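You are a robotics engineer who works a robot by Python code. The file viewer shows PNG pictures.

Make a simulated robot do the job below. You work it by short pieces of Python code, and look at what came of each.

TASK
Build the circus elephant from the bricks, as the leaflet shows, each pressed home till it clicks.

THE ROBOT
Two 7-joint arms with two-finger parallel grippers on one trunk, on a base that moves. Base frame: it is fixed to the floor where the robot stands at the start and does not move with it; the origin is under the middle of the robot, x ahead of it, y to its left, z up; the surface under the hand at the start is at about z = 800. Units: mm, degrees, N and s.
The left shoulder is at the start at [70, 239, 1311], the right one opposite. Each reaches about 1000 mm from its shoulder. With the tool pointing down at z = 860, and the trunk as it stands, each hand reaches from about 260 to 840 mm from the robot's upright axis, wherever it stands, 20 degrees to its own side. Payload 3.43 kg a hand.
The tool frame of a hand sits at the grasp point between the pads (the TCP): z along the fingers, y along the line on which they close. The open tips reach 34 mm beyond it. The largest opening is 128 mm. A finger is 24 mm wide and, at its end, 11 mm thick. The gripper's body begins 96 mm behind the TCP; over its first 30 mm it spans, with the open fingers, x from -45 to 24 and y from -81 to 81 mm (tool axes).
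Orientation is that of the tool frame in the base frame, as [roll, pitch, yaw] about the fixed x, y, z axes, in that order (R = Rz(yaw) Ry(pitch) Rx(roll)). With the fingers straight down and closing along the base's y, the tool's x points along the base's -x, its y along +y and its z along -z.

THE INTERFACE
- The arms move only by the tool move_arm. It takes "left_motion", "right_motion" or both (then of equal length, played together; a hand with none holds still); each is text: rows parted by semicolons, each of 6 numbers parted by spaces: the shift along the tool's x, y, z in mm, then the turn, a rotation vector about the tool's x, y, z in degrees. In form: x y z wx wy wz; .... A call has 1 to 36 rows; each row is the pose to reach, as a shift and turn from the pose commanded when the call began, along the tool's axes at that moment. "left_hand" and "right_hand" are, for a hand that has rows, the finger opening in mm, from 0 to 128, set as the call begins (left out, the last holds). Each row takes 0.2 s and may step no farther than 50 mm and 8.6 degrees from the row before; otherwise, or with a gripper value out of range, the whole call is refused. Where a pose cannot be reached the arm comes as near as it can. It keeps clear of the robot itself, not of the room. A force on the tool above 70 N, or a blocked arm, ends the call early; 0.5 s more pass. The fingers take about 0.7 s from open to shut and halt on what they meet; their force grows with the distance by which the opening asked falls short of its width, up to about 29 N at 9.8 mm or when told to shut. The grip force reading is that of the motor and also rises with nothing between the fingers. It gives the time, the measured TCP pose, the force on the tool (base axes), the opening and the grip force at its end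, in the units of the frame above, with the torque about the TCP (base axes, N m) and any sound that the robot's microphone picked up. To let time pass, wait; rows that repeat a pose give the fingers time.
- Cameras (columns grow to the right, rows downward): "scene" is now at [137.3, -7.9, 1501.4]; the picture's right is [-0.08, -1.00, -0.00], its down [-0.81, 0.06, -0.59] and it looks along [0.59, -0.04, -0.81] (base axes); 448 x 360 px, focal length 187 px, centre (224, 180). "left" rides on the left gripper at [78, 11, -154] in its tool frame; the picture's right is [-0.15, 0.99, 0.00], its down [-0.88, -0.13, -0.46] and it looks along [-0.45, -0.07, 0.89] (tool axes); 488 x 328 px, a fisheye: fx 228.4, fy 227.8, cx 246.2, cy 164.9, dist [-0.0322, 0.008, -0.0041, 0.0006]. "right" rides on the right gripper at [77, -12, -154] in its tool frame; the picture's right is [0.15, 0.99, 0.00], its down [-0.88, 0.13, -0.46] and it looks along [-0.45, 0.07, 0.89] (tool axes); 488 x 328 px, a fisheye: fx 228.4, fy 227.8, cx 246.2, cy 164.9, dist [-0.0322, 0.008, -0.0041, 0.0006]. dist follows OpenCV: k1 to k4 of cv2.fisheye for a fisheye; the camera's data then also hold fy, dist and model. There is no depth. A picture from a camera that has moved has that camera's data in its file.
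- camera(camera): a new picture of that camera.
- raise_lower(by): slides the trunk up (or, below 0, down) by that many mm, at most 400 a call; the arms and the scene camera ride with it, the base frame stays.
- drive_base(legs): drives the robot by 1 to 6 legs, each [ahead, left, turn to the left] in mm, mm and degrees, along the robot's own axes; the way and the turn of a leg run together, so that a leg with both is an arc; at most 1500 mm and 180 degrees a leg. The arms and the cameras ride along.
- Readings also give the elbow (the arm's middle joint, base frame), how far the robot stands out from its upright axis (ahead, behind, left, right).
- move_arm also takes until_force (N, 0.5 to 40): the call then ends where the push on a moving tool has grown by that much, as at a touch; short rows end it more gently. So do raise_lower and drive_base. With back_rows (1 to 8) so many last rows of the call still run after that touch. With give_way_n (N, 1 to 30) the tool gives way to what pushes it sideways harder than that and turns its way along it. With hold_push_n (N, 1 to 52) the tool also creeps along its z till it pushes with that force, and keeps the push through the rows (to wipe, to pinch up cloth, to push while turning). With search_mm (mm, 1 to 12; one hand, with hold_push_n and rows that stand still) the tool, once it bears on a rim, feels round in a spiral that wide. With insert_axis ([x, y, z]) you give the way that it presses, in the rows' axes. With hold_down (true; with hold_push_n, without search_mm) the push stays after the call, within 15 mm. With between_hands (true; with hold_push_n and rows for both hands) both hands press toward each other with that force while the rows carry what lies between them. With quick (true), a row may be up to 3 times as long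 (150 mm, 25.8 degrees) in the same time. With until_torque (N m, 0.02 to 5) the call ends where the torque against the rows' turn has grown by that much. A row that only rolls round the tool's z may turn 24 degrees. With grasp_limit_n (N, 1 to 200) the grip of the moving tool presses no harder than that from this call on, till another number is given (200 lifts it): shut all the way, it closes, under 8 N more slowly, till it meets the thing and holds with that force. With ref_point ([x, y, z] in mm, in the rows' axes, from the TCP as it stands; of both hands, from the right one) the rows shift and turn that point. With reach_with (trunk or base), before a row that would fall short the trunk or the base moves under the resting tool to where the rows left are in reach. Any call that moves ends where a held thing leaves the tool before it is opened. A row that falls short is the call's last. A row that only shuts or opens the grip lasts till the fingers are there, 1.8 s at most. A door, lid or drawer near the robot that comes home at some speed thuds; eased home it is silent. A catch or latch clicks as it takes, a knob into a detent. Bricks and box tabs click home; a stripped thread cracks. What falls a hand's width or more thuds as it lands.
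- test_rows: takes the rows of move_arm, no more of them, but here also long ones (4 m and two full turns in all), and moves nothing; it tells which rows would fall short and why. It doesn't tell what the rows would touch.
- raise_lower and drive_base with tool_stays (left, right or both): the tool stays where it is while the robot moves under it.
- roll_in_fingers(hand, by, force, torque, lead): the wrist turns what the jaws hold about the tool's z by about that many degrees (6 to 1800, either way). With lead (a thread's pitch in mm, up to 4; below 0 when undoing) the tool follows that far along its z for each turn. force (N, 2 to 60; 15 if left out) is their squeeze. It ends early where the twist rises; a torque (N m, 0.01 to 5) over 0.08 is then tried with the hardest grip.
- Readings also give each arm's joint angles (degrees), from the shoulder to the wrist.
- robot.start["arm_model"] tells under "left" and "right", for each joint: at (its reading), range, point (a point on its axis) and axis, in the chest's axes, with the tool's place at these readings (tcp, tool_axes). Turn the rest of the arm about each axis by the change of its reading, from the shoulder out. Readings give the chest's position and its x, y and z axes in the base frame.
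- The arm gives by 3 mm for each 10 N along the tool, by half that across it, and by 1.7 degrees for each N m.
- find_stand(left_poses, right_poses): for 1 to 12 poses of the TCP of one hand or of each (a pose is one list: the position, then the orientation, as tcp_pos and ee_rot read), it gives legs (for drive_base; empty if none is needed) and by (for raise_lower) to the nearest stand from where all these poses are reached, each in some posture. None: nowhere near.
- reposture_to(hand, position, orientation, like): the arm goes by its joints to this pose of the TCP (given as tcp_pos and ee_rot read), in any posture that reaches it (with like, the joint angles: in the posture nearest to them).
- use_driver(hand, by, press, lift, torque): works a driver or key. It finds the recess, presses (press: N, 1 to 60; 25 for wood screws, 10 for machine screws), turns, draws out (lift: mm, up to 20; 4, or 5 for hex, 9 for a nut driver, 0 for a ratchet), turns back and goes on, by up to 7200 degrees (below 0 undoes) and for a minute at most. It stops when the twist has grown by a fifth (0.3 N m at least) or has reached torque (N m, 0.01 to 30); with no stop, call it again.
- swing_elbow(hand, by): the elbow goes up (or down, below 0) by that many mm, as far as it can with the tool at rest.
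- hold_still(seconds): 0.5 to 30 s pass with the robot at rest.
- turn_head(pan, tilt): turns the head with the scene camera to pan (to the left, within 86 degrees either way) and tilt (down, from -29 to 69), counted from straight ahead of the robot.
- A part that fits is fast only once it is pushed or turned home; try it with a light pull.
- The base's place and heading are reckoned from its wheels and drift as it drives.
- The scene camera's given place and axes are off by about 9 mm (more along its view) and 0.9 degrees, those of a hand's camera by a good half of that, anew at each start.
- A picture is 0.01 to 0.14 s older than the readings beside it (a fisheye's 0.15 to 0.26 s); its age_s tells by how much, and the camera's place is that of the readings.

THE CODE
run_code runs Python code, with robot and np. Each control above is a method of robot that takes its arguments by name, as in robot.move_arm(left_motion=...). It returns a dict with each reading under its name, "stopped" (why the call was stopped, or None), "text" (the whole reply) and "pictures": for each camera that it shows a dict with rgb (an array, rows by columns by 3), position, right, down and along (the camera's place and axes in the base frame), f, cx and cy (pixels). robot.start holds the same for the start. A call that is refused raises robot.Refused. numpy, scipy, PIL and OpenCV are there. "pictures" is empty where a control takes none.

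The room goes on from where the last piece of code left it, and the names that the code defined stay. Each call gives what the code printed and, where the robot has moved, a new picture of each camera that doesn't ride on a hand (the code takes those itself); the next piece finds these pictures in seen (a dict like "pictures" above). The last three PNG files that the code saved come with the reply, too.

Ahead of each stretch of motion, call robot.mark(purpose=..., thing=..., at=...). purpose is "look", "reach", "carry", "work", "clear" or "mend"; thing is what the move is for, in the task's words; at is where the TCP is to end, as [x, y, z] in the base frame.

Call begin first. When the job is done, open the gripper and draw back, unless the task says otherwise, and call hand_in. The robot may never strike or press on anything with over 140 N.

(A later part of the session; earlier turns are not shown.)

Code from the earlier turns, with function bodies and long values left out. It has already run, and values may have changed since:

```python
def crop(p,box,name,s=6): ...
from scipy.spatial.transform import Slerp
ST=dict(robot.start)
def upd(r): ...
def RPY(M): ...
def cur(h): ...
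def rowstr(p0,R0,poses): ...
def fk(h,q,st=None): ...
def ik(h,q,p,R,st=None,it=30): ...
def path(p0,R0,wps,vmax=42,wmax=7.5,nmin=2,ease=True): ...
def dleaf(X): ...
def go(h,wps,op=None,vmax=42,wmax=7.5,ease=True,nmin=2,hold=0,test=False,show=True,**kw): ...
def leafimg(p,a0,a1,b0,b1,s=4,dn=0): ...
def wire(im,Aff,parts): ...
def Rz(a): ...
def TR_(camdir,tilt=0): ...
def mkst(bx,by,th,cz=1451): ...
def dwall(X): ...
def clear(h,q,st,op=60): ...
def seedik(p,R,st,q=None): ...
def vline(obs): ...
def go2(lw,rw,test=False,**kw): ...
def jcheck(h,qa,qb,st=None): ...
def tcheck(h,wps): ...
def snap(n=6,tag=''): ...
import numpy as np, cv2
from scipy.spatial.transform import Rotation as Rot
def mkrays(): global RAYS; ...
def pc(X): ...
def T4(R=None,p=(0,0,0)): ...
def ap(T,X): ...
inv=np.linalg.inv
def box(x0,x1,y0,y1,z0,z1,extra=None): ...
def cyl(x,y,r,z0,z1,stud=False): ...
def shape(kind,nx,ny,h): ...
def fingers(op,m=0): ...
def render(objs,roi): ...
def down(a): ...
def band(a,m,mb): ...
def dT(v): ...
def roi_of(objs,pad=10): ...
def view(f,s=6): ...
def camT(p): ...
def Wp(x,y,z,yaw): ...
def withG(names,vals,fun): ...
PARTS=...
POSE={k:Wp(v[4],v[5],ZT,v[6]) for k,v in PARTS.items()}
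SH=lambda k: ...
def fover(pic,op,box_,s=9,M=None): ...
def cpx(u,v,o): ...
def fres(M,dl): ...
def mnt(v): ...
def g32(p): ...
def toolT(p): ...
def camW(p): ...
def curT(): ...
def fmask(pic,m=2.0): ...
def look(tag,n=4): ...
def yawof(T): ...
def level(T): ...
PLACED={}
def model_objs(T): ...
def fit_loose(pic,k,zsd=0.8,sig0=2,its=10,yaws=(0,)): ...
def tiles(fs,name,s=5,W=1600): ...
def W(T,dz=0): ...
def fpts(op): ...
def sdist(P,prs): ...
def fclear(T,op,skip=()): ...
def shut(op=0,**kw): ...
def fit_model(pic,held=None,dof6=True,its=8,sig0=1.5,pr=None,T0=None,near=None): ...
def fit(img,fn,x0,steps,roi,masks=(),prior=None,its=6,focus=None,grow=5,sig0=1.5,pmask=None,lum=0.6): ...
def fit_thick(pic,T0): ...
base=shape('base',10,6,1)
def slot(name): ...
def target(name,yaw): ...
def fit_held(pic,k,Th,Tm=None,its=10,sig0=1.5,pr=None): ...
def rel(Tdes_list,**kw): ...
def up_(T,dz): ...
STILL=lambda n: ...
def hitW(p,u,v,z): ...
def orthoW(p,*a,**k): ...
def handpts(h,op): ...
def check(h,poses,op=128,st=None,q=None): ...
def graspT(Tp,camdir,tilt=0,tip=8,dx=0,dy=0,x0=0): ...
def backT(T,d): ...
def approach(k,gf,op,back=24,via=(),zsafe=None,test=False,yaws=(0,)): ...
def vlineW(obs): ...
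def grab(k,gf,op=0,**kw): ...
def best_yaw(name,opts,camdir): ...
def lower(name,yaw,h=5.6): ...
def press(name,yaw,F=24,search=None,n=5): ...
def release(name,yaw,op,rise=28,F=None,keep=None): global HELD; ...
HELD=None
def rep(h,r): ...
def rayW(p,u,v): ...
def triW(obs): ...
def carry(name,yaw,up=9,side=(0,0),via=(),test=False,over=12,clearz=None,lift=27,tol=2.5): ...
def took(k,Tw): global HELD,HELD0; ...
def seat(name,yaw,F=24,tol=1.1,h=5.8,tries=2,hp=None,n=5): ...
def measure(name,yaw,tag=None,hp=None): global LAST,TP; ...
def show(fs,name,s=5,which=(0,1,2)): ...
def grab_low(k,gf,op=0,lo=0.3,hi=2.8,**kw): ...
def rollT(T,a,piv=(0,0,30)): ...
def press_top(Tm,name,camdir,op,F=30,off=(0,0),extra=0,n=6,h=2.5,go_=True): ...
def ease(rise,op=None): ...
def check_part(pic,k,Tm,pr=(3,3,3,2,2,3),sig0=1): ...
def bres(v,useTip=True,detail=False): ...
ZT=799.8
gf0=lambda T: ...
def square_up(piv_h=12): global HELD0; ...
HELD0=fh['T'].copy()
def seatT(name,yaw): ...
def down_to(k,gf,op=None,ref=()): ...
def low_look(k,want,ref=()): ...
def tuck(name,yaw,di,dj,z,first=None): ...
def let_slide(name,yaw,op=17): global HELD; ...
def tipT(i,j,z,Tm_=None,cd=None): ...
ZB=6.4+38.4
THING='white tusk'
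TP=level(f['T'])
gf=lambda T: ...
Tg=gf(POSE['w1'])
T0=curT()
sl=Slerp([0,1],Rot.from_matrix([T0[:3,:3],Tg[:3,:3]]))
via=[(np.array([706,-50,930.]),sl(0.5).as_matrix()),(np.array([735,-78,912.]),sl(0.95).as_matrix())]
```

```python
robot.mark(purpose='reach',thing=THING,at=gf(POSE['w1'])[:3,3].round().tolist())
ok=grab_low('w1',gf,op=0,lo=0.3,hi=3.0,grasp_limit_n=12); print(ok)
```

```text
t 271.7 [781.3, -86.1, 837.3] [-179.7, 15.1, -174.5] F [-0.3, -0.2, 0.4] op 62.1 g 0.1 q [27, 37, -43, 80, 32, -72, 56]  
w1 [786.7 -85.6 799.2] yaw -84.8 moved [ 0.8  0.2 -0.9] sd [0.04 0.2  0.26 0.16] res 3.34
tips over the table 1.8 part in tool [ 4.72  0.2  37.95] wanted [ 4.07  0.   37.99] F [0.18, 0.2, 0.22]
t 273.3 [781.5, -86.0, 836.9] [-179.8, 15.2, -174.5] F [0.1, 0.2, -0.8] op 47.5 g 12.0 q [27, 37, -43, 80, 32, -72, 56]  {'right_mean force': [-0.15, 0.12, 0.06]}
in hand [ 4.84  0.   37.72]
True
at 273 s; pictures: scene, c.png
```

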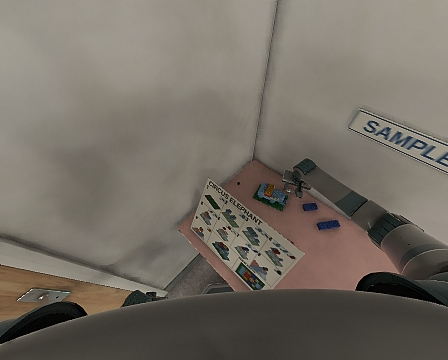

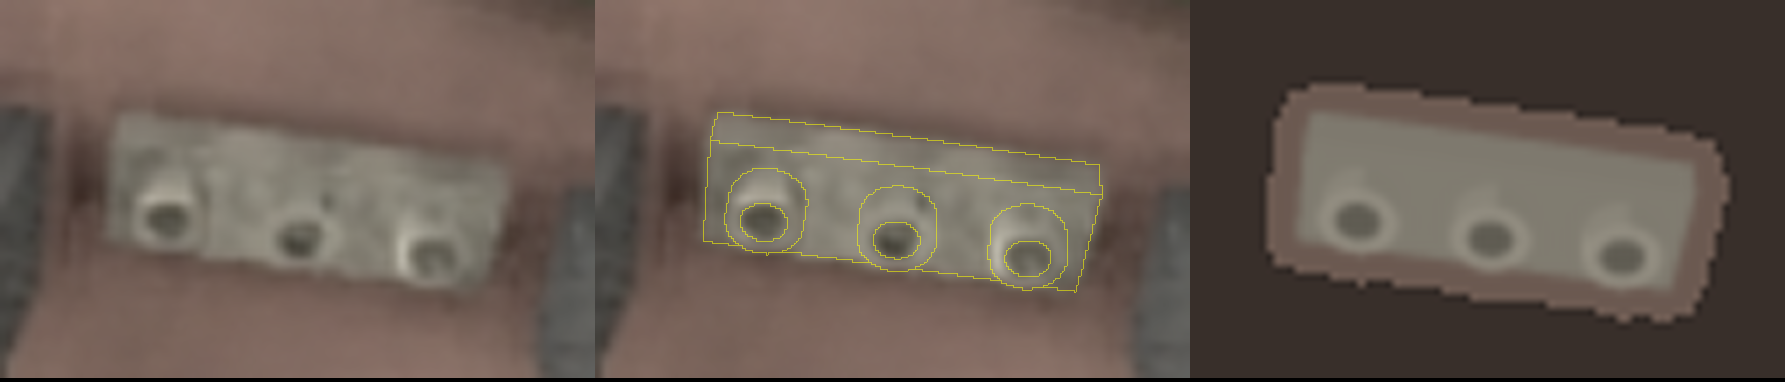

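```python
def pathclear(ps,op):
    k=HELD[0]; a,b=PARTS[k][1]*8,PARTS[k][2]*8
    bp=np.array([[x,y,0] for x in np.linspace(-a,a,9) for y in np.linspace(-b,b,9)]); mc=(None,99)
    for p,R in ps:
        T=T4(R,p); P_=np.r_[ap(T@HELD[1],bp),ap(T,fpts(op)[::3])]
        for o,To,sh in [(o,To,SH(o)) for o,To in POSE.items()]+[(o,TP@M,SH(o)) for o,M in PLACED.items()]+[('plate',TP,base)]:
            if np.linalg.norm(To[:2,3]-T[:2,3])>200: continue
            dd=sdist(ap(inv(To),P_),sh).min()
            if dd<mc[1]: mc=(o,round(float(dd),1))
    return mc
T0=curT(); Tw=T0@HELD[1]; print(Tw[:3,3],yawof(Tw))
Tspot=T4(Rz(-90),[668,-137,Tw[2,3]]); Tt=Tspot@inv(HELD[1])
sl=Slerp([0,1],Rot.from_matrix([T0[:3,:3],Tt[:3,:3]])); d=Tt[:3,3]-T0[:3,3]
wps=[(T0[:3,3]+[-3,-2,20],T0[:3,:3]),(T0[:3,3]+d*0.3+[0,-14,34],sl(.4).as_matrix()),(T0[:3,3]+d*0.85+[0,-2,28],sl(1).as_matrix()),W(Tt,14),W(Tt,4)]
ps=path(*cur('right'),wps,vmax=26); mc=pathclear(ps,48); print(len(ps),mc,check('right',ps,48),fclear(Tt,58))
if mc[1]>5:
    robot.mark(purpose='carry',thing=THING,at=Tt[:3,3].round().tolist())
    r=go('right',wps,vmax=26)
    pic=look('w1_spot'); fh=fit_held(pic,HELD[0],HELD0,pr=[3,3,1,1,5,2]); print((curT()@fh['T'])[:3,3],RPY((curT()@fh['T'])[:3,:3])); show([fh],'held.png',6)
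```

```text
[786.70591049 -85.63099453 799.23318559] -84.76627517226933
8 ('b22', 8.8) {'leaf': [110.0, 121.0, 109.0, 163.0], 'wall': [14.0, 43.0, 64.0, 150.0], 'short': np.float64(0.0), 'q': [12.0, 43.0, -42.0, 102.0, 26.0, -78.0, 72.0], 'el': [469.0, -440.0, 1137.0]} {'m_b22': 9.8, 'plate': 11.0, 'spare': 16.6, 'm_head': 18.5}
t 275.4 [661.7, -135.6, 840.8] [-179.9, 15.0, -179.7] F [-0.4, -0.9, -0.7] op 47.5 g 11.6 q [12, 44, -42, 103, 26, -78, 73]  
held w1 [ 5.13 -0.22 37.54] change [ 0.23 -0.33  0.1  -1.02 -1.36 -0.62] sd [0.14 0.26 0.35 0.57 0.78 0.57] res 4.45
[ 666.62589946 -136.06460308  803.42241276] [ -1.11300819  -1.26992605 -90.54342318]
at 276 s; pictures: scene, held.png
```

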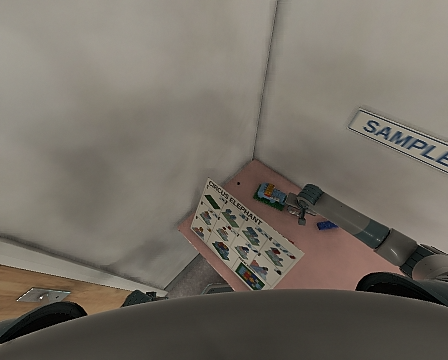

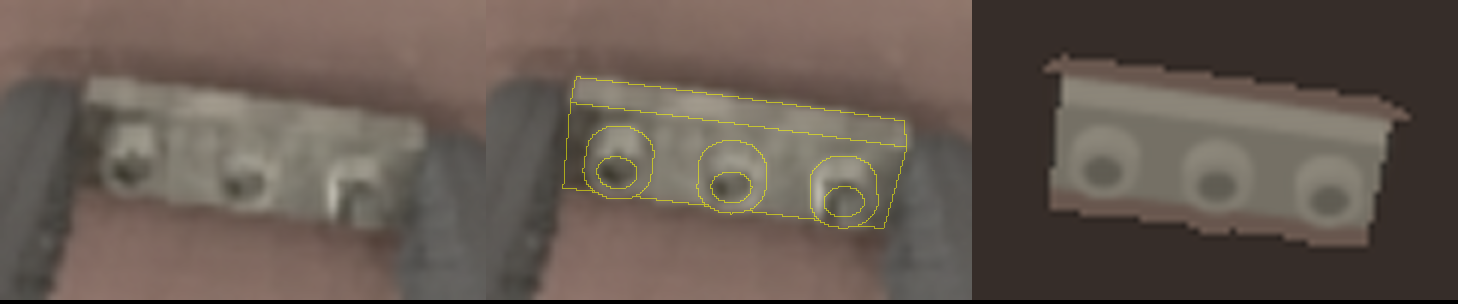

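```python
HELD[1]=fh['T']; T0=curT()
robot.mark(purpose='carry',thing=THING,at=up_(T0,-4)[:3,3].round().tolist())
r=rel([up_(T0,-2.5),up_(T0,-4.3)],until_force=2)
Tw=curT()@HELD[1]; print(Tw[:3,3]); POSE['w1']=T4(Rz(yawof(Tw)),[Tw[0,3],Tw[1,3],ZT]); HELD=None
gf=lambda T:graspT(T,yawof(T),0,tip=7.3,dx=8)
Tg=gf(POSE['w1']); T0=curT(); sl=Slerp([0,1],Rot.from_matrix([T0[:3,:3],Tg[:3,:3]]))
Th=backT(Tg,18); print(Tg[:3,3])
wps=[W(T0,1),W(T0,20),(np.r_[(T0[:2,3]+Tg[:2,3])/2+[0,-6],T0[2,3]+29],sl(.5).as_matrix()),W(Th)]
ps=[W(T0)]+path(*cur('right'),wps[1:],vmax=20)
print(len(ps),[min(fclear(T4(R,p),57).items(),key=lambda a:a[1]) for p,R in ps],check('right',ps,57))
```

```text
t 276.7 [662.8, -136.5, 837.3] [-179.9, 15.1, -179.7] F [-0.4, -0.2, 0.8] op 47.5 g 11.6 q [12, 43, -42, 102, 26, -78, 73]  
[ 667.62589946 -136.76460308  799.72241276]
[ 667.55002441 -144.76424326  841.1       ]
16 [('w1', 5.5), ('w1', 9.9), ('m_b22', 11.1), ('m_b22', 14.0), ('spare', 17.1), ('spare', 16.0), ('spare', 15.7), ('spare', 15.4), ('spare', 15.0), ('spare', 14.3), ('spare', 12.9), ('spare', 11.9), ('spare', 12.5), ('spare', 13.8), ('spare', 14.8), ('spare', 15.6)] {'leaf': [107.0, 121.0, 109.0, 202.0], 'wall': [63.0, 98.0, 98.0, 111.0], 'short': np.float64(0.0), 'q': [31.0, 52.0, -62.0, 96.0, 54.0, -73.0, -17.0], 'el': [546.0, -438.0, 1213.0]}
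at 277 s; pictures: scene
```

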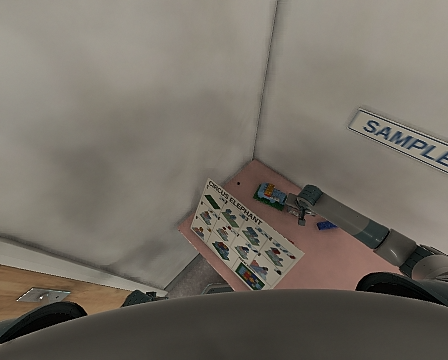

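```python
robot.mark(purpose='reach',thing=THING,at=Tg[:3,3].round().tolist())
r=upd(robot.move_arm(right_motion=rowstr(*cur('right'),ps),right_hand=57)); rep('right',r)
pic=look('hover_w1b'); g=fit_loose(pic,'w1',zsd=0.7); POSE['w1']=g['T']; show([g],'c.png',6)
```

```text
t 280.7 [667.5, -145.1, 858.0] [-180.0, 0.0, -90.8] F [0.7, -0.3, -0.3] op 57.4 g 0.1 q [30, 52, -62, 97, 53, -73, -16]  
w1 [ 667.4 -136.5  800.7] yaw -89.8 moved [-0.2  0.3  0.9] sd [0.15 0.04 0.34 0.17] res 3.57
at 281 s; pictures: scene, c.png
```

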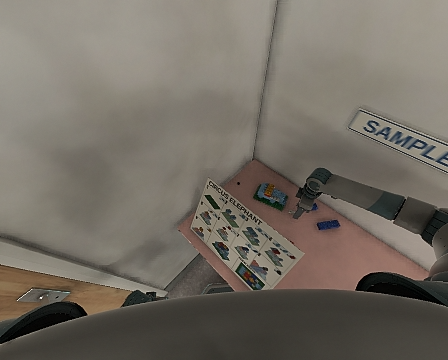

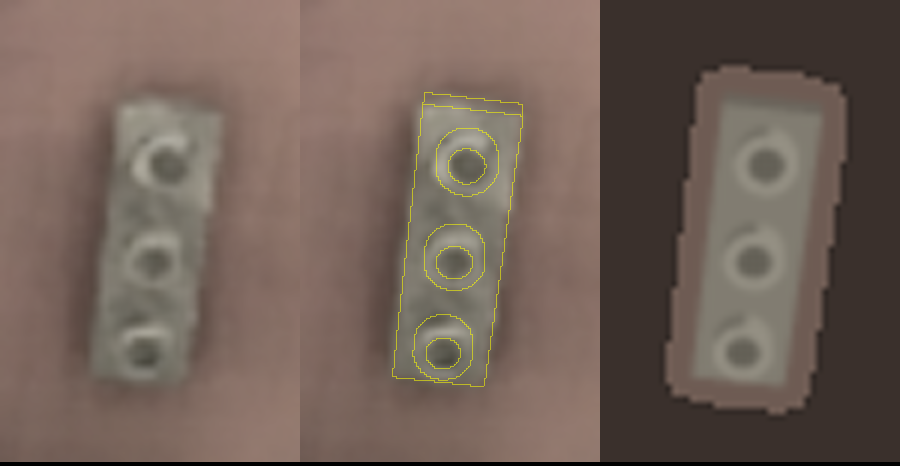

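```python
POSE['w1'][2,3]=ZT+0.4
gf=lambda T:graspT(T,yawof(T),0,tip=7.4,dx=8)
tz=down_to('w1',gf,op=14)
print(tz)
```

```text
{'w1': 1.1, 'spare': 25.6, 'm_b22': 47.2, 'plate': 47.3}
t 282.9 [666.8, -144.6, 842.5] [179.9, 0.1, -89.5] F [1.0, 0.2, 0.3] op 25.0 g 0.4 q [30, 51, -62, 95, 53, -71, -18]  
w1 [ 668.6 -137.4  801.1] yaw -89.4 moved [ 1.2 -0.9  0.9] sd [0.23 0.07 0.5  0.28] res 4.51
tips over the table 7.05 [] part in tool [-8.25 -0.35 41.16] wanted [-8.   0.  41.4] F [-0.19, 0.21, 0.01]
7.05084003864215
at 284 s; pictures: scene, c.png
```

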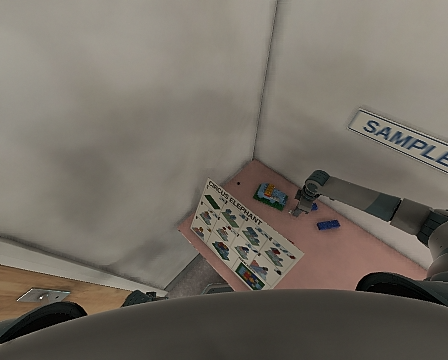

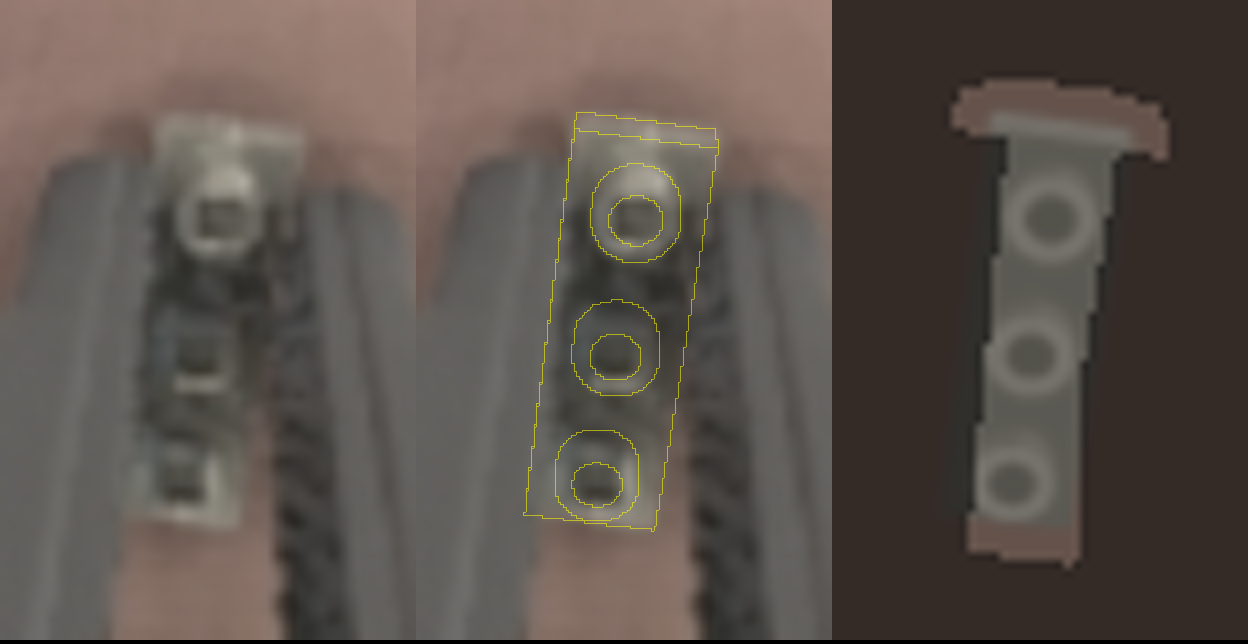

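```python
print(ST['right_opening'])
T0=curT()
if ST['right_opening']<15:
    r=rel([up_(T0,-1.2),up_(T0,-2.2)],until_force=1.5); print(r['stopped'])
    r=shut(0,grasp_limit_n=10)
    took('w1',POSE['w1']); HELD[1][2,3]=40.5; square_up(8); print(HELD[1][:3,3])
    pic=look('w1_held'); fh=fit_held(pic,'w1',HELD0,pr=[3,3,1,1,3,3]); show([fh],'held.png',7)
```

```text
14.4
t 284.9 [667.5, -144.2, 839.9] [179.8, 0.1, -89.4] F [0.4, -0.1, 0.9] op 14.4 g 0.1 q [30, 51, -62, 94, 53, -71, -18] STOP stopped in row 2 (right hand): the force on the tool changed by as much as was asked; the commanded pose now l 
stopped in row 2 (right hand): the force on the tool changed by as much as was asked; the commanded pose now lies on the row's line, as far along as the tool got
t 285.7 [667.7, -144.1, 840.1] [179.8, 0.2, -89.4] F [0.1, 0.0, 0.5] op 8.9 g 8.1 q [30, 51, -62, 94, 53, -71, -18]  {'right_mean force': [0.48, -0.08, 0.52]}
[-6.58180981  0.         40.50004872]
held w1 [-9.03  0.76 42.2 ] change [-2.45 -0.76 -1.69 -0.21  2.31  1.21] sd [0.31 0.19 0.57 0.87 0.81 0.41] res 4.75
at 286 s; pictures: scene, held.png
```

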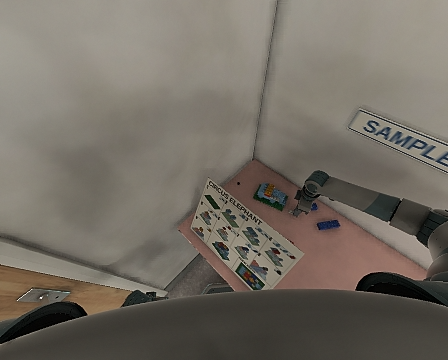

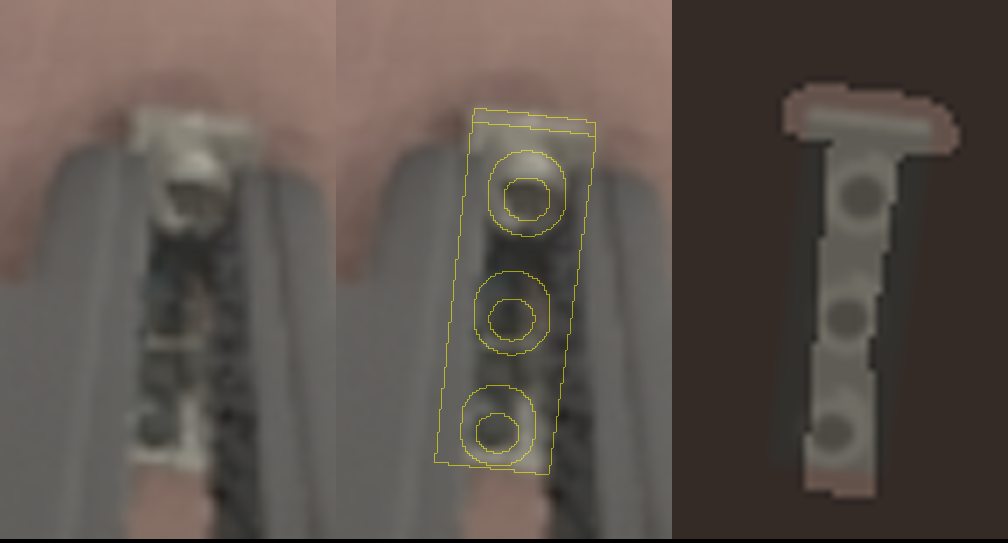

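```python
HELD0[:3,3]=[-8.2,0,40.5]; HELD[1]=HELD0.copy()
fh=fit_held(pic,'w1',HELD0,pr=[3,3,.3,.5,1,3]); 
YW=best_yaw('tusk2',(0,180),267)
r=carry('tusk2',YW,up=22.5,side=(4,3.5),lift=40)
if r is not None:
    E=measure('tusk2',YW,hp=[3,3,.4,.5,.5,3]); print((Rz(YW)@E[:3,3]).round(2))
```

```text
held w1 [-8.12  0.55 40.56] change [ 0.08 -0.55 -0.06  0.06  0.99  1.17] sd [0.19 0.14 0.28 0.48 0.64 0.43] res 4.75
slot yaw 0 camdir 267.4 fingers {'m_head': -7.8, 'm_bodyR': 1.9, 'm_bodyL': 5.2, 'm_b12': 7.3}
carry 12 ('ypl', 4.3) {'leaf': [152.0, 188.0, 183.0, 202.0], 'wall': [33.0, 68.0, 68.0, 93.0], 'short': np.float64(0.0), 'q': [42.0, 41.0, -61.0, 85.0, 56.0, -82.0, -18.0], 'el': [585.0, -344.0, 1209.0]}
t 289.1 [729.1, -42.4, 908.7] [-179.7, 0.2, -92.6] F [-0.1, -0.2, -0.8] op 8.9 g 9.0 q [42, 41, -60, 87, 56, -82, -18]  
model [702.41  -4.02 801.63] [ 4.400e-01  3.000e-02 -9.243e+01] sd [0.04 0.06 0.12 0.05 0.05 0.05] res 3.26 it 5
held w1 [-7.96  0.3  40.55] change [ 0.24 -0.3  -0.06 -0.05 -0.17  0.04] sd [0.13 0.15 0.31 0.48 0.41 0.33] res 5.8
part in its slot frame [ 5.11  4.71 21.46] [-0.09 -0.1  -0.14]
[ 5.11  4.71 21.46]
at 290 s; pictures: scene, model.png, held.png
```

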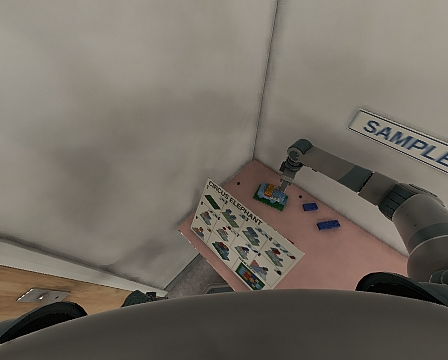

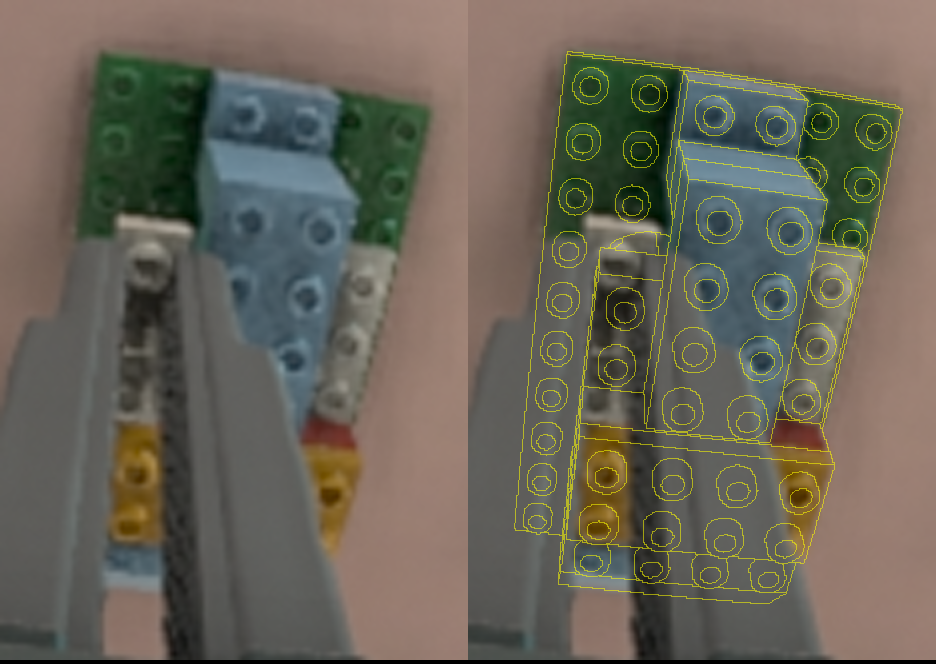

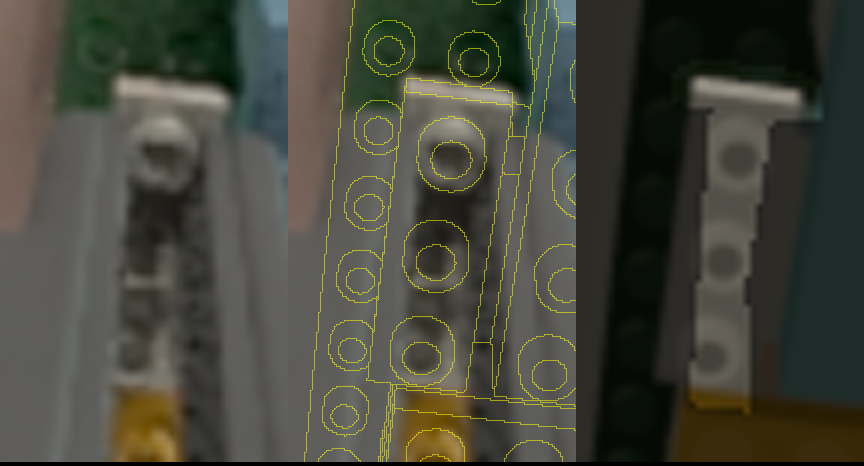

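```python
d=tuck('tusk2',YW,0.3,0.0,17.7); crop(LAST[0],(170,60,320,190),'a.png',8)
```

```text
t 290.5 [724.5, -37.7, 903.8] [-179.6, 0.2, -92.6] F [0.4, -1.3, 0.3] op 8.9 g 8.9 q [41, 40, -60, 87, 55, -82, -17]  
model [701.65  -3.82 800.22] [  0.4   -0.13 -92.47] sd [0.04 0.06 0.11 0.05 0.05 0.04] res 3.3 it 6
held w1 [-7.93  0.25 40.58] change [ 0.27 -0.25 -0.08  0.01  0.59  0.6 ] sd [0.16 0.15 0.33 0.47 0.42 0.38] res 5.75
part in its slot frame [-0.22 -0.28 17.82] [0.02 0.72 0.46]
along, across, up in the plate frame [-0.22 -0.28 17.82] [0.22, 0.19, -0.17]
at 291 s; pictures: scene, model.png, held.png, a.png
```

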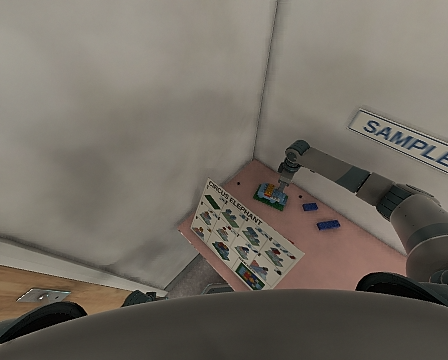

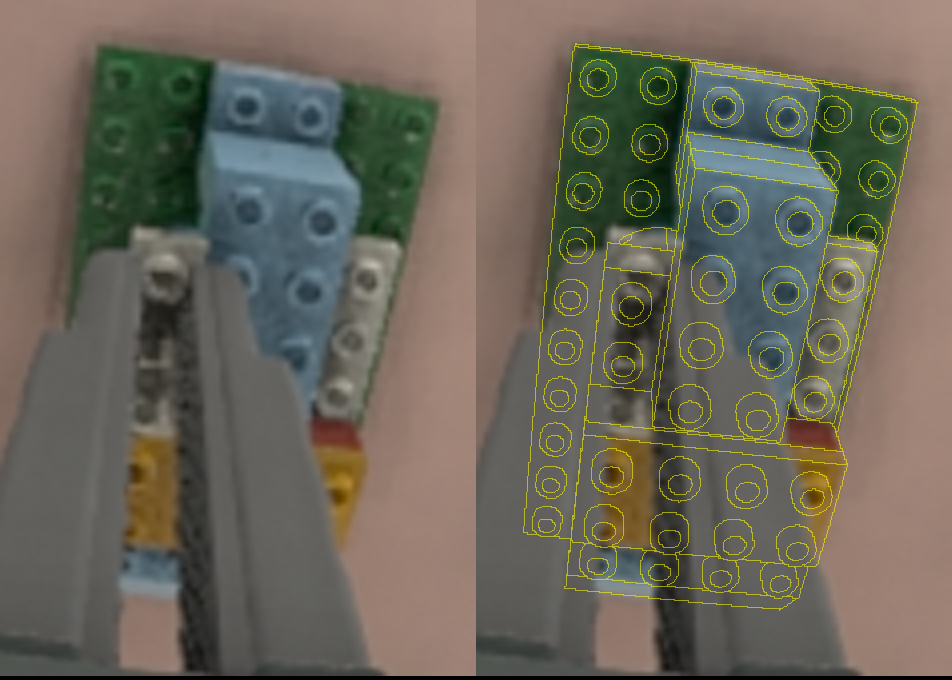

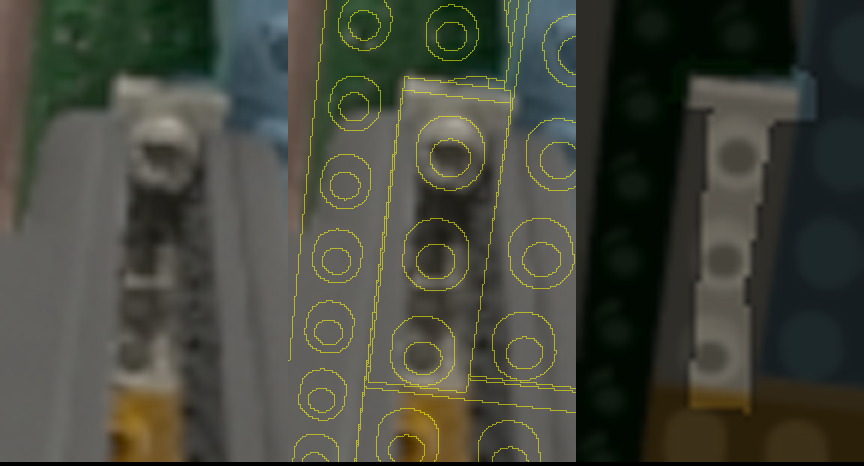

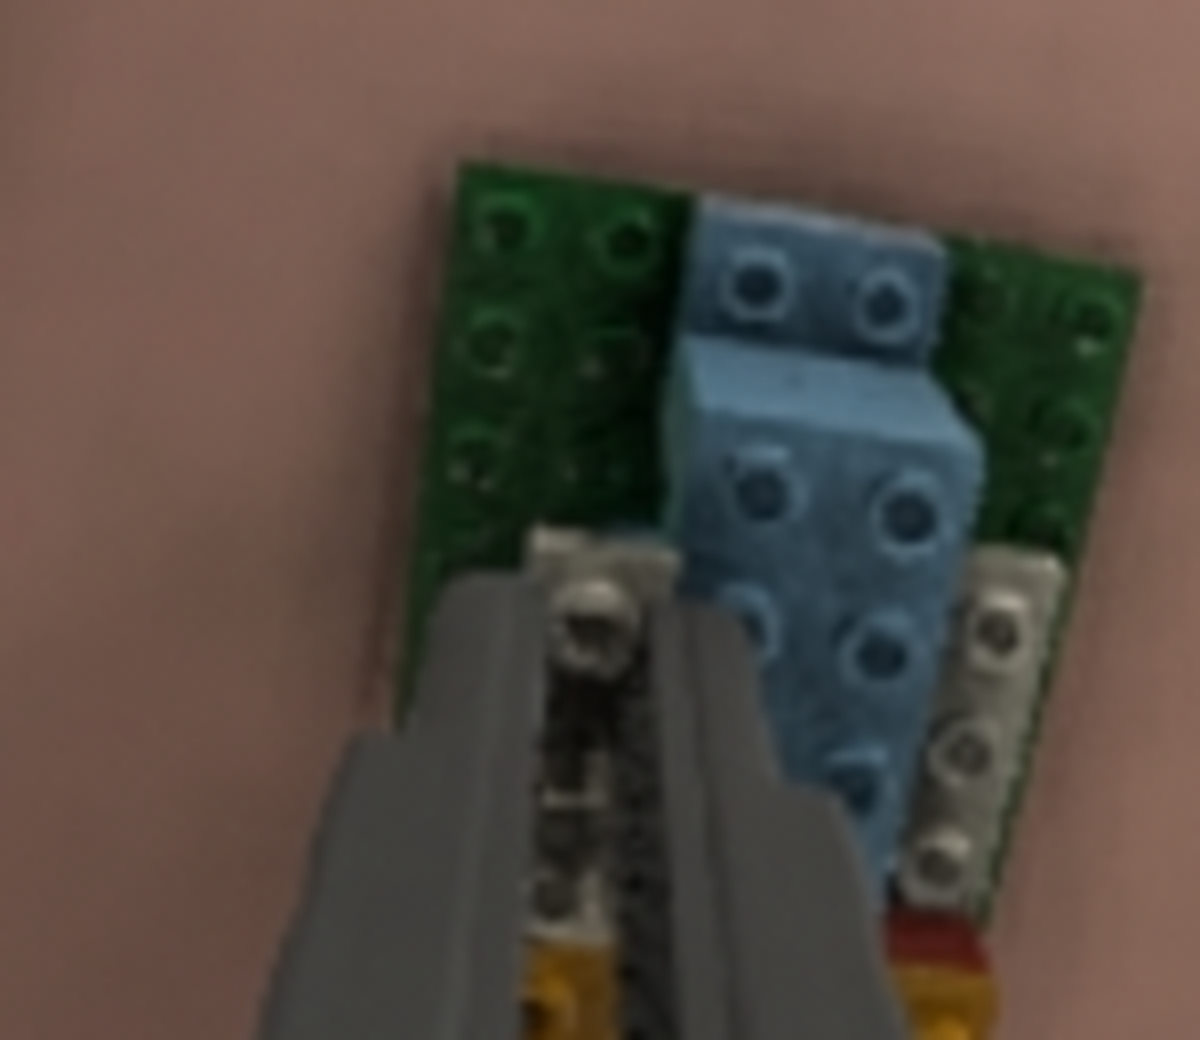

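```python
f,g=let_slide('tusk2',YW,op=17)
```

```text
t 291.8 [723.5, -36.5, 903.6] [-179.6, 0.2, -92.6] F [-0.7, 0.4, 0.4] op 17.3 g 0.1 q [42, 40, -60, 87, 55, -82, -17]  {'right_mean force': [0.03, -0.09, 0.21]}
model [701.8   -3.88 799.81] [  0.47  -0.2  -92.57] sd [0.05 0.06 0.09 0.05 0.05 0.04] res 3.93 it 5
w1 off its seat [-0.09  0.88 -0.97 -7.78  0.97 -0.62] sd [0.23 0.13 0.49 0.75 0.63 0.26] res 3.79
at 292 s; pictures: scene, held.png, a.png
```

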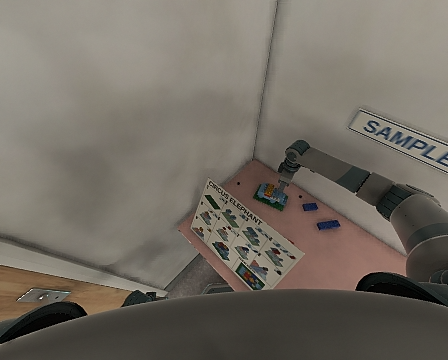

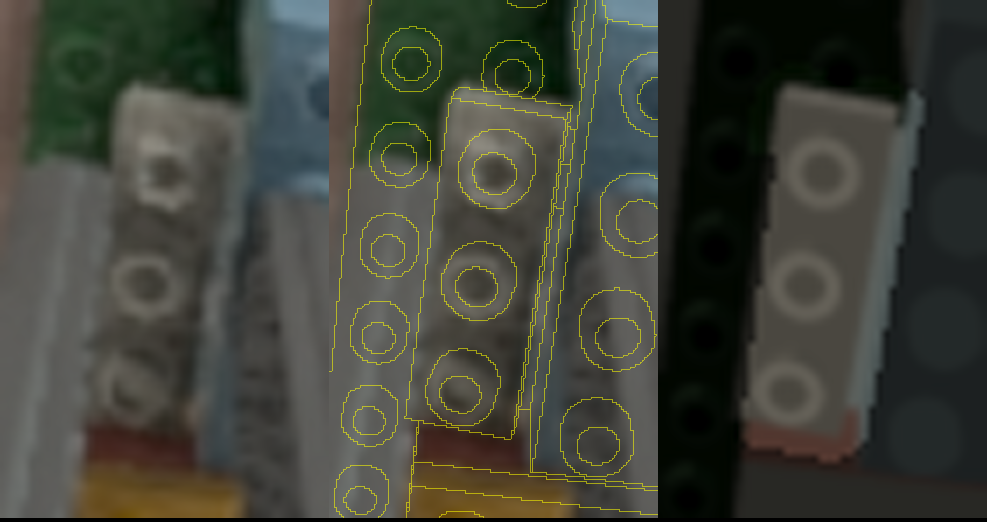

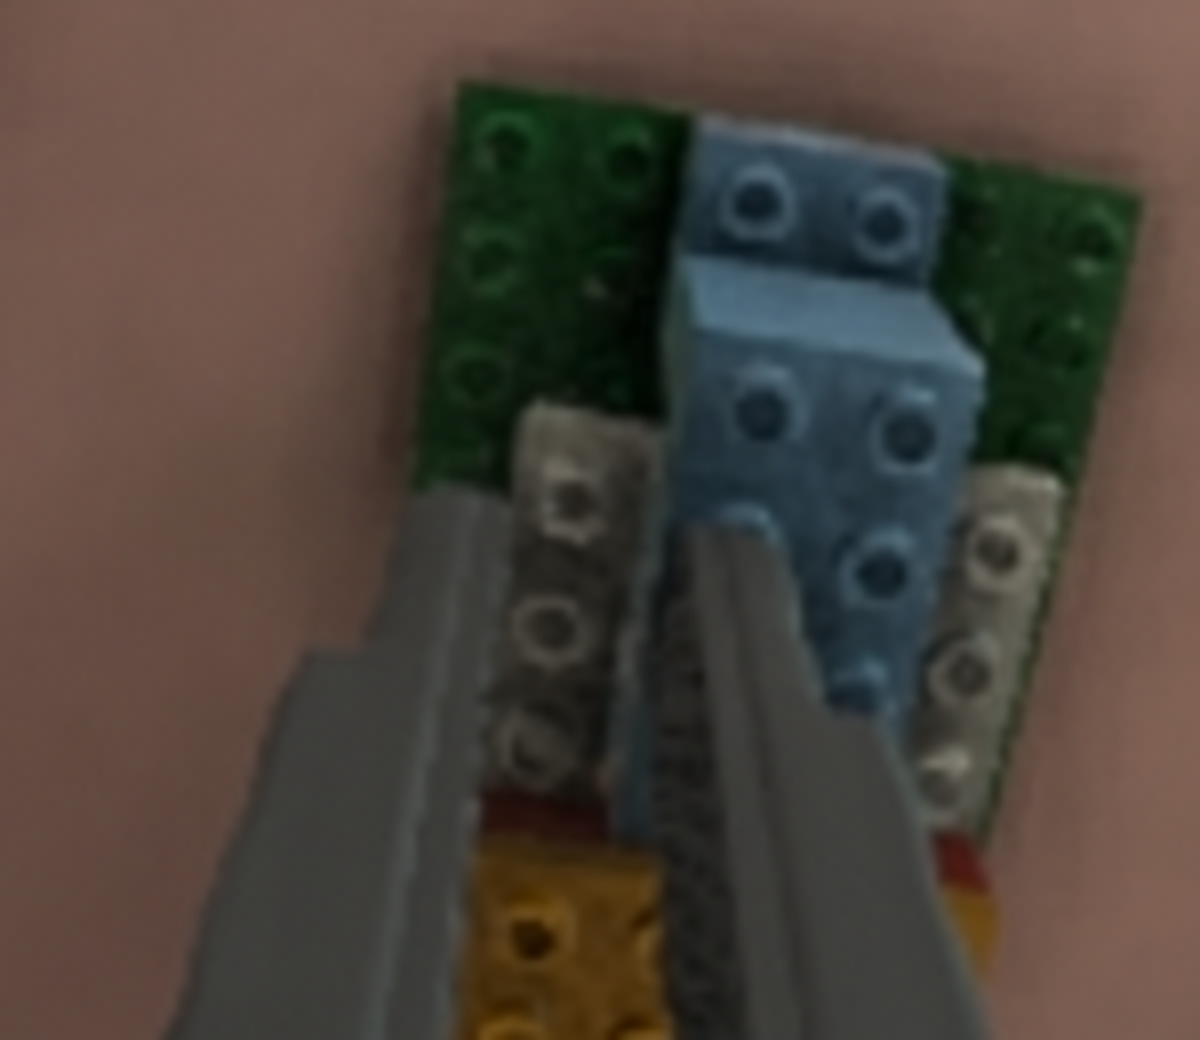

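```python
TP=level(f['T']); T0=curT(); Tt=tipT(6.1,3,ZB-3)
A=up_(T0,7); A[:2,3]=T0[:2,3]*0.85+Tt[:2,3]*0.15
B=Tt.copy(); B[2,3]=T0[2,3]+9; B[:2,3]=T0[:2,3]*0.35+Tt[:2,3]*0.65
C=Tt.copy(); C[2,3]=T0[2,3]+6
Ts=[A,B,C,up_(Tt,22),up_(Tt,10),up_(Tt,2),Tt]
print([min(fclear(T,79).items(),key=lambda a:a[1]) for T in Ts],check('right',[W(T) for T in Ts],79))
robot.mark(purpose='mend',thing=THING,at=Tt[:3,3].round().tolist())
r=rel([up_(T0,3)]+Ts,right_hand=79)
pic=look('strad2'); f=fit_model(pic,its=10,pr=[9,9,9,.3,.3,3]); TP=level(f['T'])
tp=ap(inv(f['T']),ap(curT(),[0,0,34])); print('tips i,j,z',tp[0]/16+5,tp[1],tp[2]-ZB)
sv=PLACED['w1'].copy(); PLACED['w1']=T4(None,[0,0,3])@sv
g=check_part(pic,'w1',f['T'],pr=(3,3,1.5,6,3,4),sig0=1.5); PLACED['w1']=sv
show([g],'held.png',7); crop(pic,(170,70,320,200),'a.png',8)
```

```text
[('m_head', 11.2), ('m_ypl', 13.7), ('m_ypl', 12.0), ('m_red4', 10.7), ('m_w2', 8.9), ('m_bodyL', 8.9), ('m_bodyL', 8.9)] {'leaf': [149.0, 186.0, 177.0, 177.0], 'wall': [45.0, 80.0, 80.0, 103.0], 'short': np.float64(0.0), 'q': [40.0, 37.0, -62.0, 84.0, 53.0, -81.0, -16.0], 'el': [573.0, -326.0, 1186.0]}
t 294.5 [701.7, -22.7, 875.7] [179.8, -0.1, -92.6] F [-0.4, -0.3, -0.2] op 79.6 g 0.1 q [40, 38, -61, 85, 53, -81, -15]  
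model [702.32  -4.25 799.59] [ 3.800e-01 -1.000e-02 -9.271e+01] sd [0.04 0.04 0.05 0.03 0.03 0.02] res 4.18 it 5
tips i,j,z 6.158082128148134 0.4160395345035113 -2.7955554539312715
w1 off its seat [ 0.03  0.44  0.11 -9.04 -0.6   0.07] sd [0.11 0.08 0.26 0.54 0.35 0.16] res 3.97
at 295 s; pictures: scene, held.png, a.png
```

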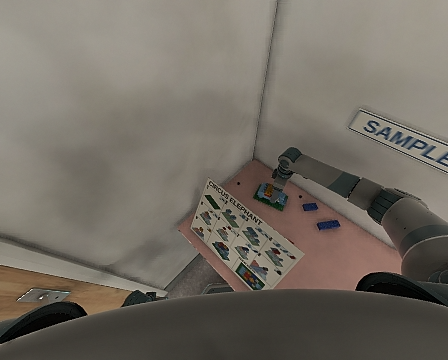

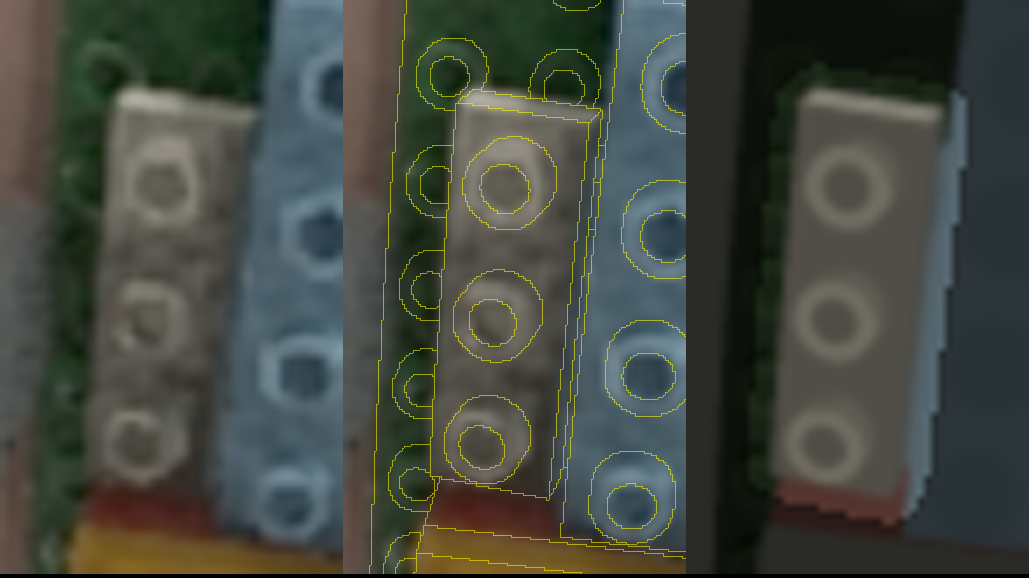

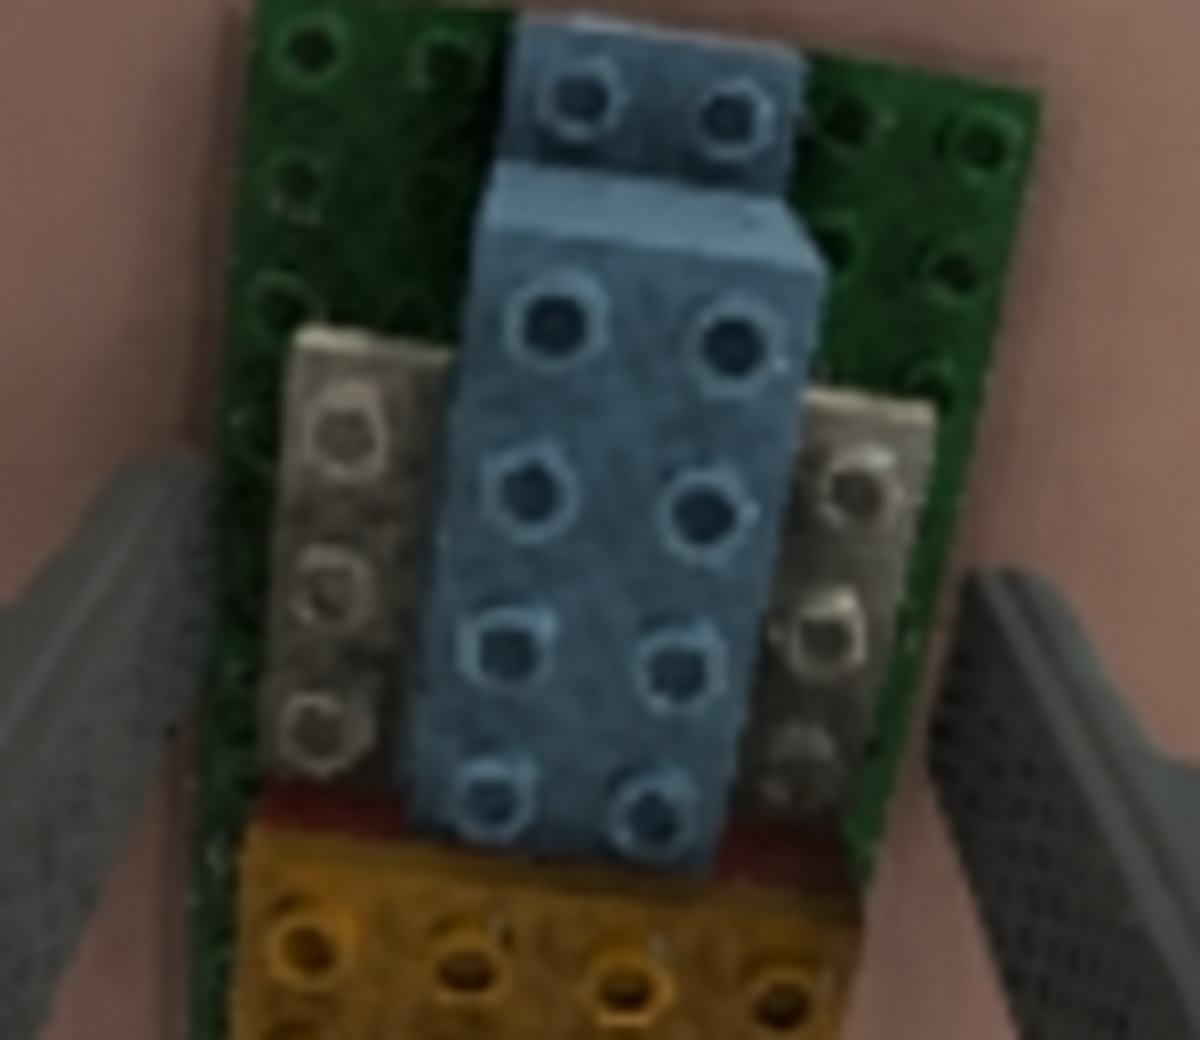

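```python
robot.mark(purpose='mend',thing=THING,at=curT()[:3,3].round().tolist())
r=shut(56,grasp_limit_n=10)
pic=look('pinch2'); f=fit_model(pic,its=10,pr=[9,9,9,.3,.3,3]); TP=level(f['T'])
sv=PLACED['w1'].copy(); PLACED['w1']=T4(None,[0,0,1.5])@sv
g=check_part(pic,'w1',f['T'],pr=(3,3,1.5,5,3,4),sig0=1.5); PLACED['w1']=sv
show([g],'held.png',7); crop(pic,(170,70,320,200),'a.png',8); print(ST['right_opening'],ST['right_mean force'])
```

```text
t 300.1 [701.3, -23.0, 875.7] [180.0, 0.1, -92.7] F [-0.7, -0.9, -0.5] op 63.5 g 8.3 q [40, 38, -61, 86, 53, -81, -15]  {'right_mean force': [0.05, 0.07, -0.12]}
model [702.33  -4.18 799.54] [ 3.700e-01  4.000e-02 -9.287e+01] sd [0.03 0.04 0.05 0.04 0.03 0.02] res 3.76 it 3
w1 off its seat [-0.32  0.88 -1.15  6.81 -0.34 -0.1 ] sd [0.1  0.1  0.25 0.61 0.38 0.15] res 3.78
63.5 [0.03, 0.21, -0.17]
at 302 s; pictures: scene, held.png, a.png
```

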